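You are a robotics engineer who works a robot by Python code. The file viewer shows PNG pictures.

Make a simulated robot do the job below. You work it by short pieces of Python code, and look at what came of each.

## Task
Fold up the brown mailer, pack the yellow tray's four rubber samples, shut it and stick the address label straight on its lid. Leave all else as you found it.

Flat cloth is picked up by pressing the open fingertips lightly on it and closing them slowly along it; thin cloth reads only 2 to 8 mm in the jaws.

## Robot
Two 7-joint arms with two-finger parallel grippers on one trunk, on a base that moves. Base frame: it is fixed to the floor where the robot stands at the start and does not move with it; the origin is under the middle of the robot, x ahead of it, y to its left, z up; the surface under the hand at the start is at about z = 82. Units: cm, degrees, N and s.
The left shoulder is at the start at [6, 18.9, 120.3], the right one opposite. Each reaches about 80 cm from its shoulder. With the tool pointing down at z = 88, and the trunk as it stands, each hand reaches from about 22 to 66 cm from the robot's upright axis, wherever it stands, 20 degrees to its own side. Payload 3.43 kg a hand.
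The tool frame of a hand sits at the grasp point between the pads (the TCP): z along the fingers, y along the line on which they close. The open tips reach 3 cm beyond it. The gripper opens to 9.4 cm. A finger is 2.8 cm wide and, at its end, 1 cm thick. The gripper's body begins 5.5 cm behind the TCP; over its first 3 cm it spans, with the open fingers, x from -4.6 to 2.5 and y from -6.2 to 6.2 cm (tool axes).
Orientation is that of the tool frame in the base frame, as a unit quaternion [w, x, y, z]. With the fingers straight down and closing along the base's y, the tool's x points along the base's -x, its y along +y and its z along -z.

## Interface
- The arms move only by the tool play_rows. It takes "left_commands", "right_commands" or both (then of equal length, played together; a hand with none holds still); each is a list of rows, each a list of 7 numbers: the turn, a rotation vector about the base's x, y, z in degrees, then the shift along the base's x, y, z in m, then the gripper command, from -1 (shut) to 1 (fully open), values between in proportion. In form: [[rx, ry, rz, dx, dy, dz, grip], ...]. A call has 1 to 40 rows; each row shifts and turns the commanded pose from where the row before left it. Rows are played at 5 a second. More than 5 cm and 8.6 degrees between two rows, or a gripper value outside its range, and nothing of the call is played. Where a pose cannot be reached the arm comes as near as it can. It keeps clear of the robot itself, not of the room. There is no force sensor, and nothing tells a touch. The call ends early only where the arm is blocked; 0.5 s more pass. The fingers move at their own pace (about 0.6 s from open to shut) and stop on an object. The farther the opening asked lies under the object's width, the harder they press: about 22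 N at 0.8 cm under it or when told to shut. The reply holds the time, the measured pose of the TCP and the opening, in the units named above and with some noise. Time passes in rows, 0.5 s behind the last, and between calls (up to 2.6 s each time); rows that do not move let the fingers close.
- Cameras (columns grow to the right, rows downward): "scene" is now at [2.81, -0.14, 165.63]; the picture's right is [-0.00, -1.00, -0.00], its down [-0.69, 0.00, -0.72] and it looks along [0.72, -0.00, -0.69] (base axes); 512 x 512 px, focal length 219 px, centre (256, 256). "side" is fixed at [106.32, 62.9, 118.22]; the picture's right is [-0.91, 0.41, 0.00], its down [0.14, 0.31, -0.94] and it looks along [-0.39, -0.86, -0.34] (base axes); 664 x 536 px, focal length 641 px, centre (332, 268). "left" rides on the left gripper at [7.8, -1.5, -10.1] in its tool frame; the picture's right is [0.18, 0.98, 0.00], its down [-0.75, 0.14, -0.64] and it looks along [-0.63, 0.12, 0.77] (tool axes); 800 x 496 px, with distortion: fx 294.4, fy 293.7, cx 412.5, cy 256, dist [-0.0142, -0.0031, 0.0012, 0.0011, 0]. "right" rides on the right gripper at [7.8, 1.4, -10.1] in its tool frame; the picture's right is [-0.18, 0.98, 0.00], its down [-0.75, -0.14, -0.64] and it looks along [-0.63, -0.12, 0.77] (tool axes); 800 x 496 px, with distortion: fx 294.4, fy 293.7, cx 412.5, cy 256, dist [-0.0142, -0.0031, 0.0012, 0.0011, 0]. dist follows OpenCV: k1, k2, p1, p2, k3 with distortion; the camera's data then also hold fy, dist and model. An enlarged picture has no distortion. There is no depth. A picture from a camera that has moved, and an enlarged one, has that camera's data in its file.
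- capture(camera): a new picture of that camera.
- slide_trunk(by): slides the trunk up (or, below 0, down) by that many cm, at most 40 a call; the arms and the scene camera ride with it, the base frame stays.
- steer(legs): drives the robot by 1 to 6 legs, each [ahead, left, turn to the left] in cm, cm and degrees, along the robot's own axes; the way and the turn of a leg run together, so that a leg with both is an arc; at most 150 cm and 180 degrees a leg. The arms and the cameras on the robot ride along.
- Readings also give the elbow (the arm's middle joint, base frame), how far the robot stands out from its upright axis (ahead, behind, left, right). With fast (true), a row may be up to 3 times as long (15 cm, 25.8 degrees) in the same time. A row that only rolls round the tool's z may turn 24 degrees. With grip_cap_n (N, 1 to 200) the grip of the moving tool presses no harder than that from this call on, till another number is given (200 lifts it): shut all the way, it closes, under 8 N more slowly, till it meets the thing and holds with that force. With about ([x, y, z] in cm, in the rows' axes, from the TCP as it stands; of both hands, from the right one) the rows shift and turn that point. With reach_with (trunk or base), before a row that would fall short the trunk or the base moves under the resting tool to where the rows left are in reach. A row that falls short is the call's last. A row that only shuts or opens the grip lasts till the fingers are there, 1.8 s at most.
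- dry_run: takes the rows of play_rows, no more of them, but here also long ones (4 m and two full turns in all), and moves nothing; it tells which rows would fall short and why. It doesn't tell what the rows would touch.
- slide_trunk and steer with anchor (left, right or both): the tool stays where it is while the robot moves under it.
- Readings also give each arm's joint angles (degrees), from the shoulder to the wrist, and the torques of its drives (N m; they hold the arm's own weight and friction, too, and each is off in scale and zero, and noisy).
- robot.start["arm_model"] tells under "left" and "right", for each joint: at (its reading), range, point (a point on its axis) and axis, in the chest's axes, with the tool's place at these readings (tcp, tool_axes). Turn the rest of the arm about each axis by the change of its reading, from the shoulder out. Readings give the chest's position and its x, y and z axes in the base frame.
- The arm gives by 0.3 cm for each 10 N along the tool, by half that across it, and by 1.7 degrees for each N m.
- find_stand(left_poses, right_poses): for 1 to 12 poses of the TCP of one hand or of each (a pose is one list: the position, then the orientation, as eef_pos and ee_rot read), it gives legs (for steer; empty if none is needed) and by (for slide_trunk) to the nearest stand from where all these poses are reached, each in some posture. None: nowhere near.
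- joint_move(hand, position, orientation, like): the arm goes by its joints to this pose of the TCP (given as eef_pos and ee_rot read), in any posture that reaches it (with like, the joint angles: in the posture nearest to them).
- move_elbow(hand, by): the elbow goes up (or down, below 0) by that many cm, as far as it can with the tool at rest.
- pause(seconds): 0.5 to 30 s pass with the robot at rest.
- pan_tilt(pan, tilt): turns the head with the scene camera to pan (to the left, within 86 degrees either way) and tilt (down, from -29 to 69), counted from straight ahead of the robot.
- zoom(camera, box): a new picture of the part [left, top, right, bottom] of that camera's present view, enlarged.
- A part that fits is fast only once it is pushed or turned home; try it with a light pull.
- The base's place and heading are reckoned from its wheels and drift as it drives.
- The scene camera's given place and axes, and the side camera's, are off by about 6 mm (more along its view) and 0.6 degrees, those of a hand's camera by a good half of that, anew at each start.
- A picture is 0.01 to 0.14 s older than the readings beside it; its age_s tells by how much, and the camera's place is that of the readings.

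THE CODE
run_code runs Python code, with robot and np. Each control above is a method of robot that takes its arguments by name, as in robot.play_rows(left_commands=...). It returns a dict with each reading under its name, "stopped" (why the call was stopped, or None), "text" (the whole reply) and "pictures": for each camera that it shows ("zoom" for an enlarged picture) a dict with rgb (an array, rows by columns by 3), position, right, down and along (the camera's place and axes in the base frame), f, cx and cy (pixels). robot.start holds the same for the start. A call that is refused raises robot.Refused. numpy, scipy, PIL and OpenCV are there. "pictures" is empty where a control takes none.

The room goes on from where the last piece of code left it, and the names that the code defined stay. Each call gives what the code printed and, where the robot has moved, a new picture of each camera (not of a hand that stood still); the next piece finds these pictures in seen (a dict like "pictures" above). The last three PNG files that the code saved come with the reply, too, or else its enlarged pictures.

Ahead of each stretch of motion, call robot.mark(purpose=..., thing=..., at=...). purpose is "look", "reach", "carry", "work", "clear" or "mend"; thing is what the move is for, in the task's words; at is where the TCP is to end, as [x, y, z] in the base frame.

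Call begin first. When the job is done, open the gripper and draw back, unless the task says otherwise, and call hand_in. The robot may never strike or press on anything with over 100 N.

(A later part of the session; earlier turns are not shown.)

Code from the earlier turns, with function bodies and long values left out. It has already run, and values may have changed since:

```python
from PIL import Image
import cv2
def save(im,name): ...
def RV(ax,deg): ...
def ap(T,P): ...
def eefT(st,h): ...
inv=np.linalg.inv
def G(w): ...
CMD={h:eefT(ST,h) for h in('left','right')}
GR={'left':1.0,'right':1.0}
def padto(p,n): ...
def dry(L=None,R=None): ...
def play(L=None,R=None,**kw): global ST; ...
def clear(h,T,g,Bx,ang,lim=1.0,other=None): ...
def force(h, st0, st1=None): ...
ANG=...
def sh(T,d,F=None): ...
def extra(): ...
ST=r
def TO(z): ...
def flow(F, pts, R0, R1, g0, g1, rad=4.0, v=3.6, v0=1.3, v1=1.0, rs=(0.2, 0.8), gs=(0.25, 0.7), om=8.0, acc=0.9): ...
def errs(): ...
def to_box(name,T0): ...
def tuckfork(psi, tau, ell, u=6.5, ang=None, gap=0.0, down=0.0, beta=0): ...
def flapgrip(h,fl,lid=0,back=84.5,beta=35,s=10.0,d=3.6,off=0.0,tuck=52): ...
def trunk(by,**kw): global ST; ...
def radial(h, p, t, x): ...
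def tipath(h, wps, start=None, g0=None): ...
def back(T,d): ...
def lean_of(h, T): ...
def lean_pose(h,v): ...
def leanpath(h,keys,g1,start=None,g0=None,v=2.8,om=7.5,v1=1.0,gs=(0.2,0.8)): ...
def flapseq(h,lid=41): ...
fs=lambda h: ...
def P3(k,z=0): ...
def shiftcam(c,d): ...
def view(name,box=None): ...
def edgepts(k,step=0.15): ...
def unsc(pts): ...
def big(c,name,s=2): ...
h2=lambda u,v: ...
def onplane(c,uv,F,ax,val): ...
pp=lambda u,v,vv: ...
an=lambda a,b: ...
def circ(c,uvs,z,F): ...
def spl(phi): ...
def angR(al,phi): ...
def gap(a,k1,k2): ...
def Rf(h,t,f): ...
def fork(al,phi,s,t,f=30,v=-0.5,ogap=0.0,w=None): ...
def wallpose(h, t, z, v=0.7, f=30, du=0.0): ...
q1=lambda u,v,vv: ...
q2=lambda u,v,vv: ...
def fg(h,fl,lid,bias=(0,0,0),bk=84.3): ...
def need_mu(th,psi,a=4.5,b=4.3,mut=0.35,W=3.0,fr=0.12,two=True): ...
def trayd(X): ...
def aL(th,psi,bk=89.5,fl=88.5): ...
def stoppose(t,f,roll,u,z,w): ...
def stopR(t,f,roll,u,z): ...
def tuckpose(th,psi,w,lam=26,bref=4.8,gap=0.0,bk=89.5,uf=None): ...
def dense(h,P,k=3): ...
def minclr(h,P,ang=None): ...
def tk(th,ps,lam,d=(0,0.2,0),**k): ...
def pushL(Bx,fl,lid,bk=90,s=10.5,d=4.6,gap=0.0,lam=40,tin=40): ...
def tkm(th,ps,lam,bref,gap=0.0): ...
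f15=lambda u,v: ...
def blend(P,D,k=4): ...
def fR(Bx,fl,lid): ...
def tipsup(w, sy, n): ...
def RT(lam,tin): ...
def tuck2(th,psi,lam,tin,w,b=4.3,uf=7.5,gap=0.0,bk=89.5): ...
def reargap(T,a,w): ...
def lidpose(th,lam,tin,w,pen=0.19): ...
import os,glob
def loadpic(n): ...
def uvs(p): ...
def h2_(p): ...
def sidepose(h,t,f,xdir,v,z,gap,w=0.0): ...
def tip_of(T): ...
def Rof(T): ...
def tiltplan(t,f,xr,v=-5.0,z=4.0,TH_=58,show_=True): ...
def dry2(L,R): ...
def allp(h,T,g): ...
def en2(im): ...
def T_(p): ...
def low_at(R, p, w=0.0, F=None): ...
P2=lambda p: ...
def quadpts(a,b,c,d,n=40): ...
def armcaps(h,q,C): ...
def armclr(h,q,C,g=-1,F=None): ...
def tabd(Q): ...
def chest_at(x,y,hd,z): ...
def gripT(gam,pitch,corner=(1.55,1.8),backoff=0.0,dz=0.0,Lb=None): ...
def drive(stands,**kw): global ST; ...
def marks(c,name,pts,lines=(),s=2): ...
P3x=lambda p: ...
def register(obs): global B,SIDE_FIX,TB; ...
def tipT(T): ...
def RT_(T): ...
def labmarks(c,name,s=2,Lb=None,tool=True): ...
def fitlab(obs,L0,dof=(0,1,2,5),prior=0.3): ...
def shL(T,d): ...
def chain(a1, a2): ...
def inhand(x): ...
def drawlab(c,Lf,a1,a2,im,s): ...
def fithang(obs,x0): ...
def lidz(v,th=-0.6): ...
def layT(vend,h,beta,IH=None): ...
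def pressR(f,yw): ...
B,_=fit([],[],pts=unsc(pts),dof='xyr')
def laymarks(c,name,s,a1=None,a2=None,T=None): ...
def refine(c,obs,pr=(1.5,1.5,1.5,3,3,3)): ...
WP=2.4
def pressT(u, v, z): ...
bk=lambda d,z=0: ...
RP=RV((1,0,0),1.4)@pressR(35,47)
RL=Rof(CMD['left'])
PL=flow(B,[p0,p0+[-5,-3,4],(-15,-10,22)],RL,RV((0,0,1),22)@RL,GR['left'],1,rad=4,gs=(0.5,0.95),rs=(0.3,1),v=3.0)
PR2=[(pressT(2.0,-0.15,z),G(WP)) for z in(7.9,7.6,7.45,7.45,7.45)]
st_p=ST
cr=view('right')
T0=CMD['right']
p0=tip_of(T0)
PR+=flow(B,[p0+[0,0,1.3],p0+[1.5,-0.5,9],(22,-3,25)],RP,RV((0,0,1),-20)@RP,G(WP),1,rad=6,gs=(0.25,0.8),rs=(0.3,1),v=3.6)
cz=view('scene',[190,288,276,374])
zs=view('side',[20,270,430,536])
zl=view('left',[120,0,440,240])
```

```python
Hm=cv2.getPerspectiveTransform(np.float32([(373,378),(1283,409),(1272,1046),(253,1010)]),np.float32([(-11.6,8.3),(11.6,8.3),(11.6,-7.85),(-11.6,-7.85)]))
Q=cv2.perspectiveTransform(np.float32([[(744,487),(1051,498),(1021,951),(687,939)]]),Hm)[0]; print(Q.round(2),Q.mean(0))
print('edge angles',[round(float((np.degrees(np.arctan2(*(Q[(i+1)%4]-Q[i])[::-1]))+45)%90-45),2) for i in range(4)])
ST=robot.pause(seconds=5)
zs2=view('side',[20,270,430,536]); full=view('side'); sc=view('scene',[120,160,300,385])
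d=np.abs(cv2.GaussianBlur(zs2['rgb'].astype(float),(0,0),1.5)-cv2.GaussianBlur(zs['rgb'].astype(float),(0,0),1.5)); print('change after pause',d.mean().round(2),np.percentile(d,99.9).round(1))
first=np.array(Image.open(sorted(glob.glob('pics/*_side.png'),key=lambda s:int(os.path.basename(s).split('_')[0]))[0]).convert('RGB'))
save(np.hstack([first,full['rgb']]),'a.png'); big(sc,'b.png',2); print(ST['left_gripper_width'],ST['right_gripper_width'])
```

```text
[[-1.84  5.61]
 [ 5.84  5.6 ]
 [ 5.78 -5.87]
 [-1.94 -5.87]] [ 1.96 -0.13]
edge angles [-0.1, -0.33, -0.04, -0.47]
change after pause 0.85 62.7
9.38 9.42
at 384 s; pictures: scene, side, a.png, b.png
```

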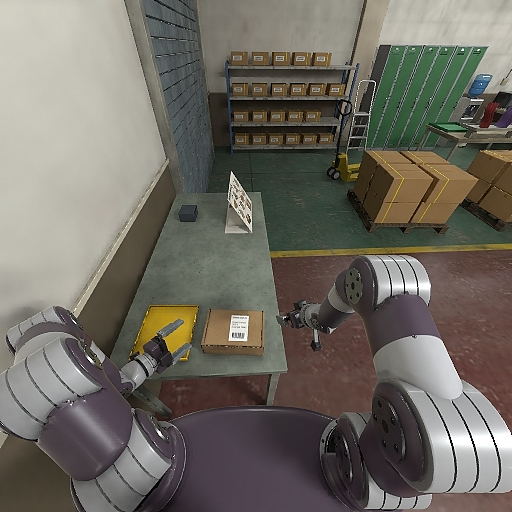

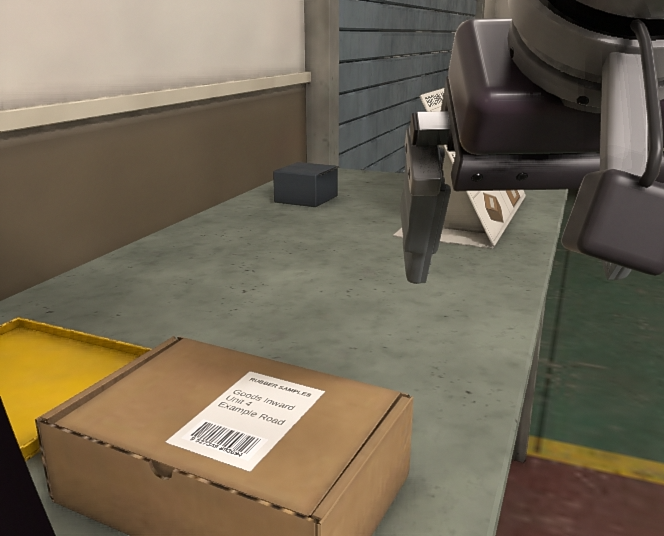

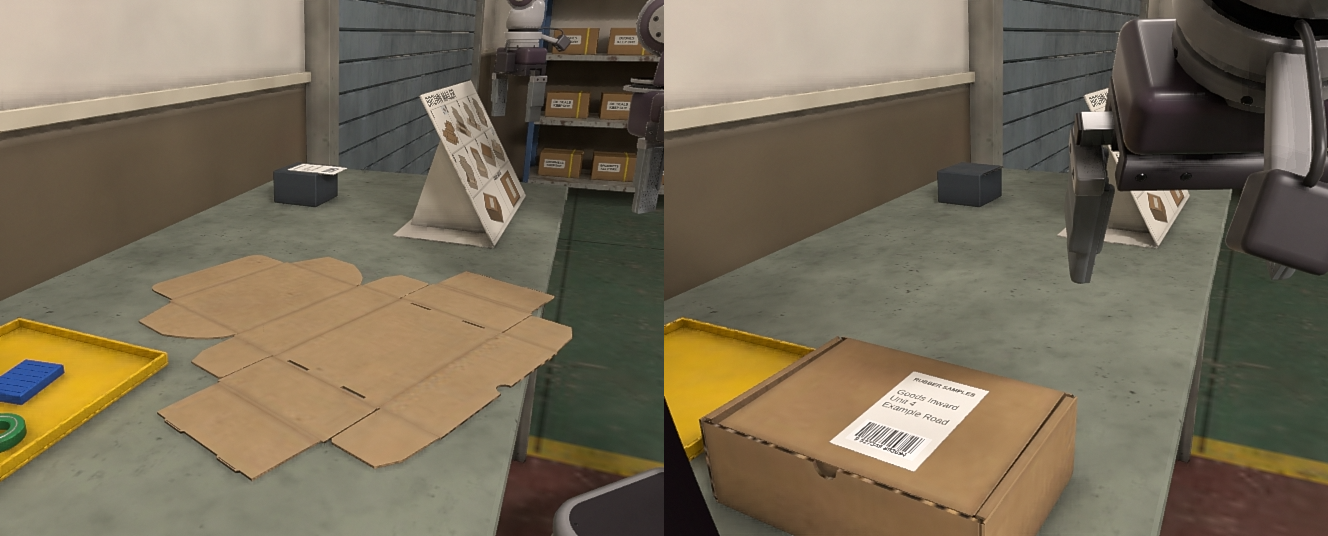

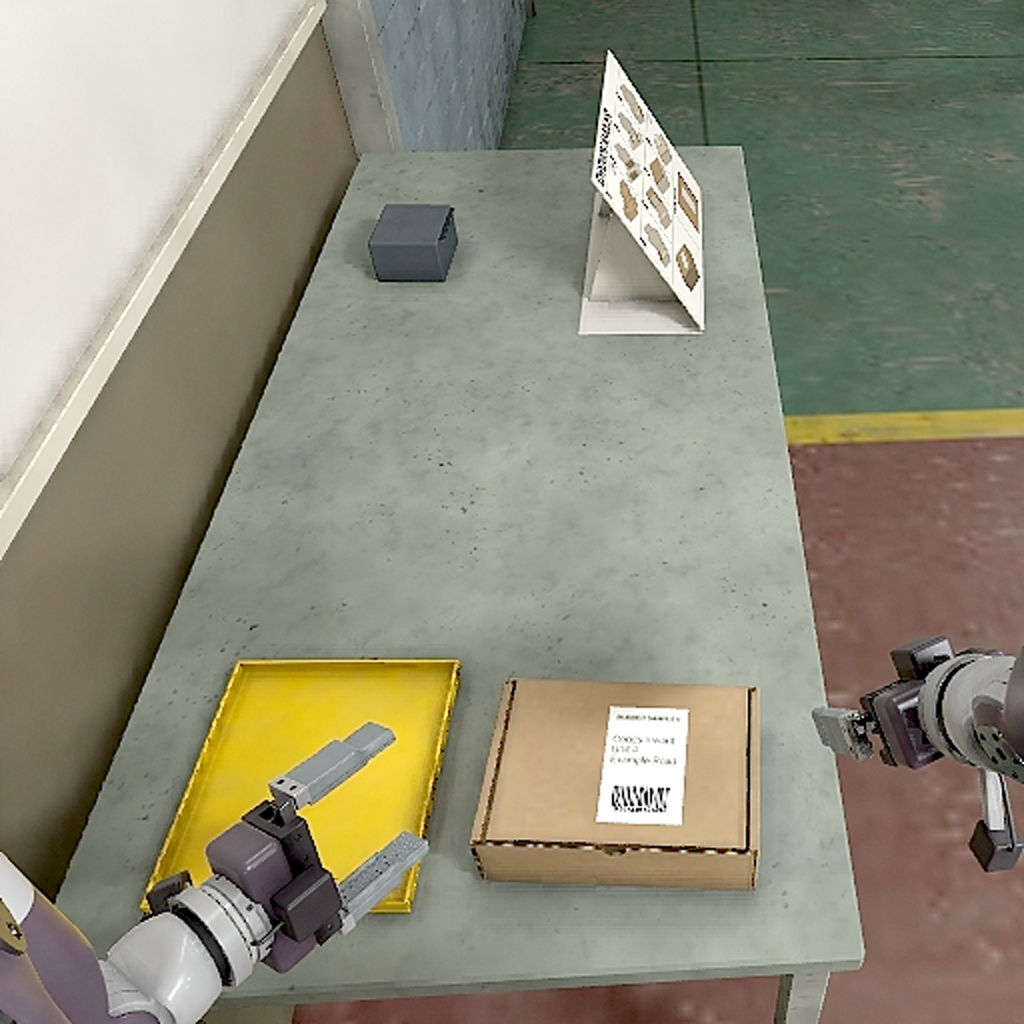

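```python
dm=d.max(2); print('box region',dm[205:,45:600].max().round(1),'hand region',dm[:135,590:].max().round(1))
save(np.hstack([zs2['rgb'],np.repeat(np.clip(dm*4,0,255).astype(np.uint8)[...,None],3,2)]),'a.png')
for h in('left','right'):
    X=ap(inv(B),allp(h,eefT(ST,h),1)); print(h,'distance from box',np.linalg.norm(np.maximum(np.abs(X-[0,0,4])-[12.7,8.4,4.1],0),axis=1).min().round(1))
```

```text
box region 75.6 hand region 26.6
left distance from box 9.3
right distance from box 16.6
at 384 s; pictures: a.png
```

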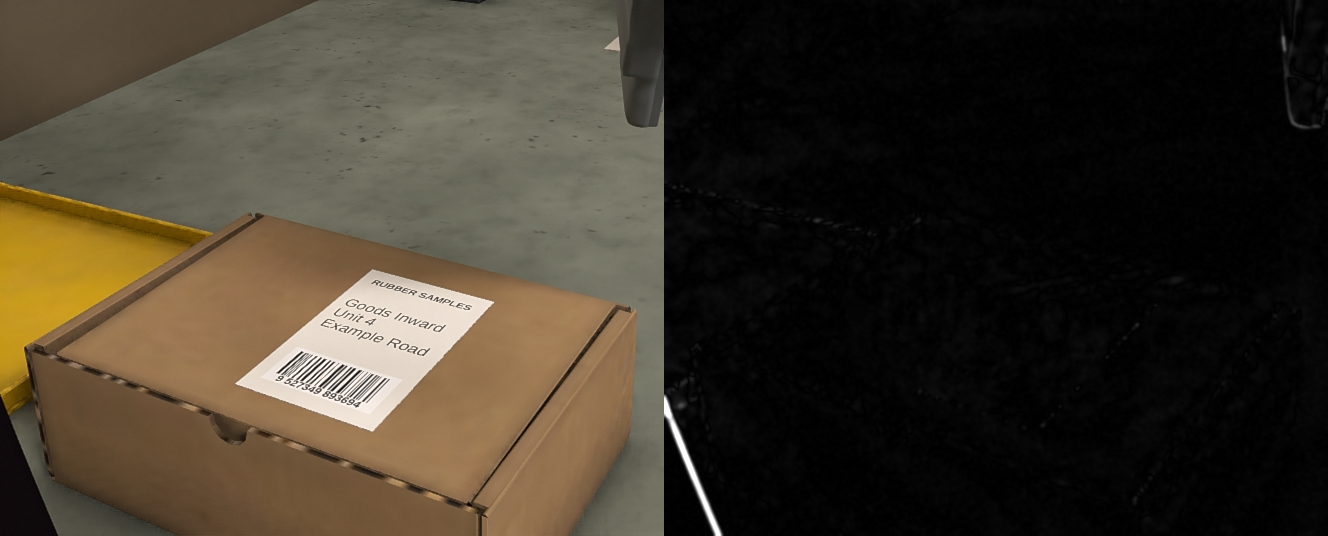

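Request:
hand_in()

```text
Handed in.
```

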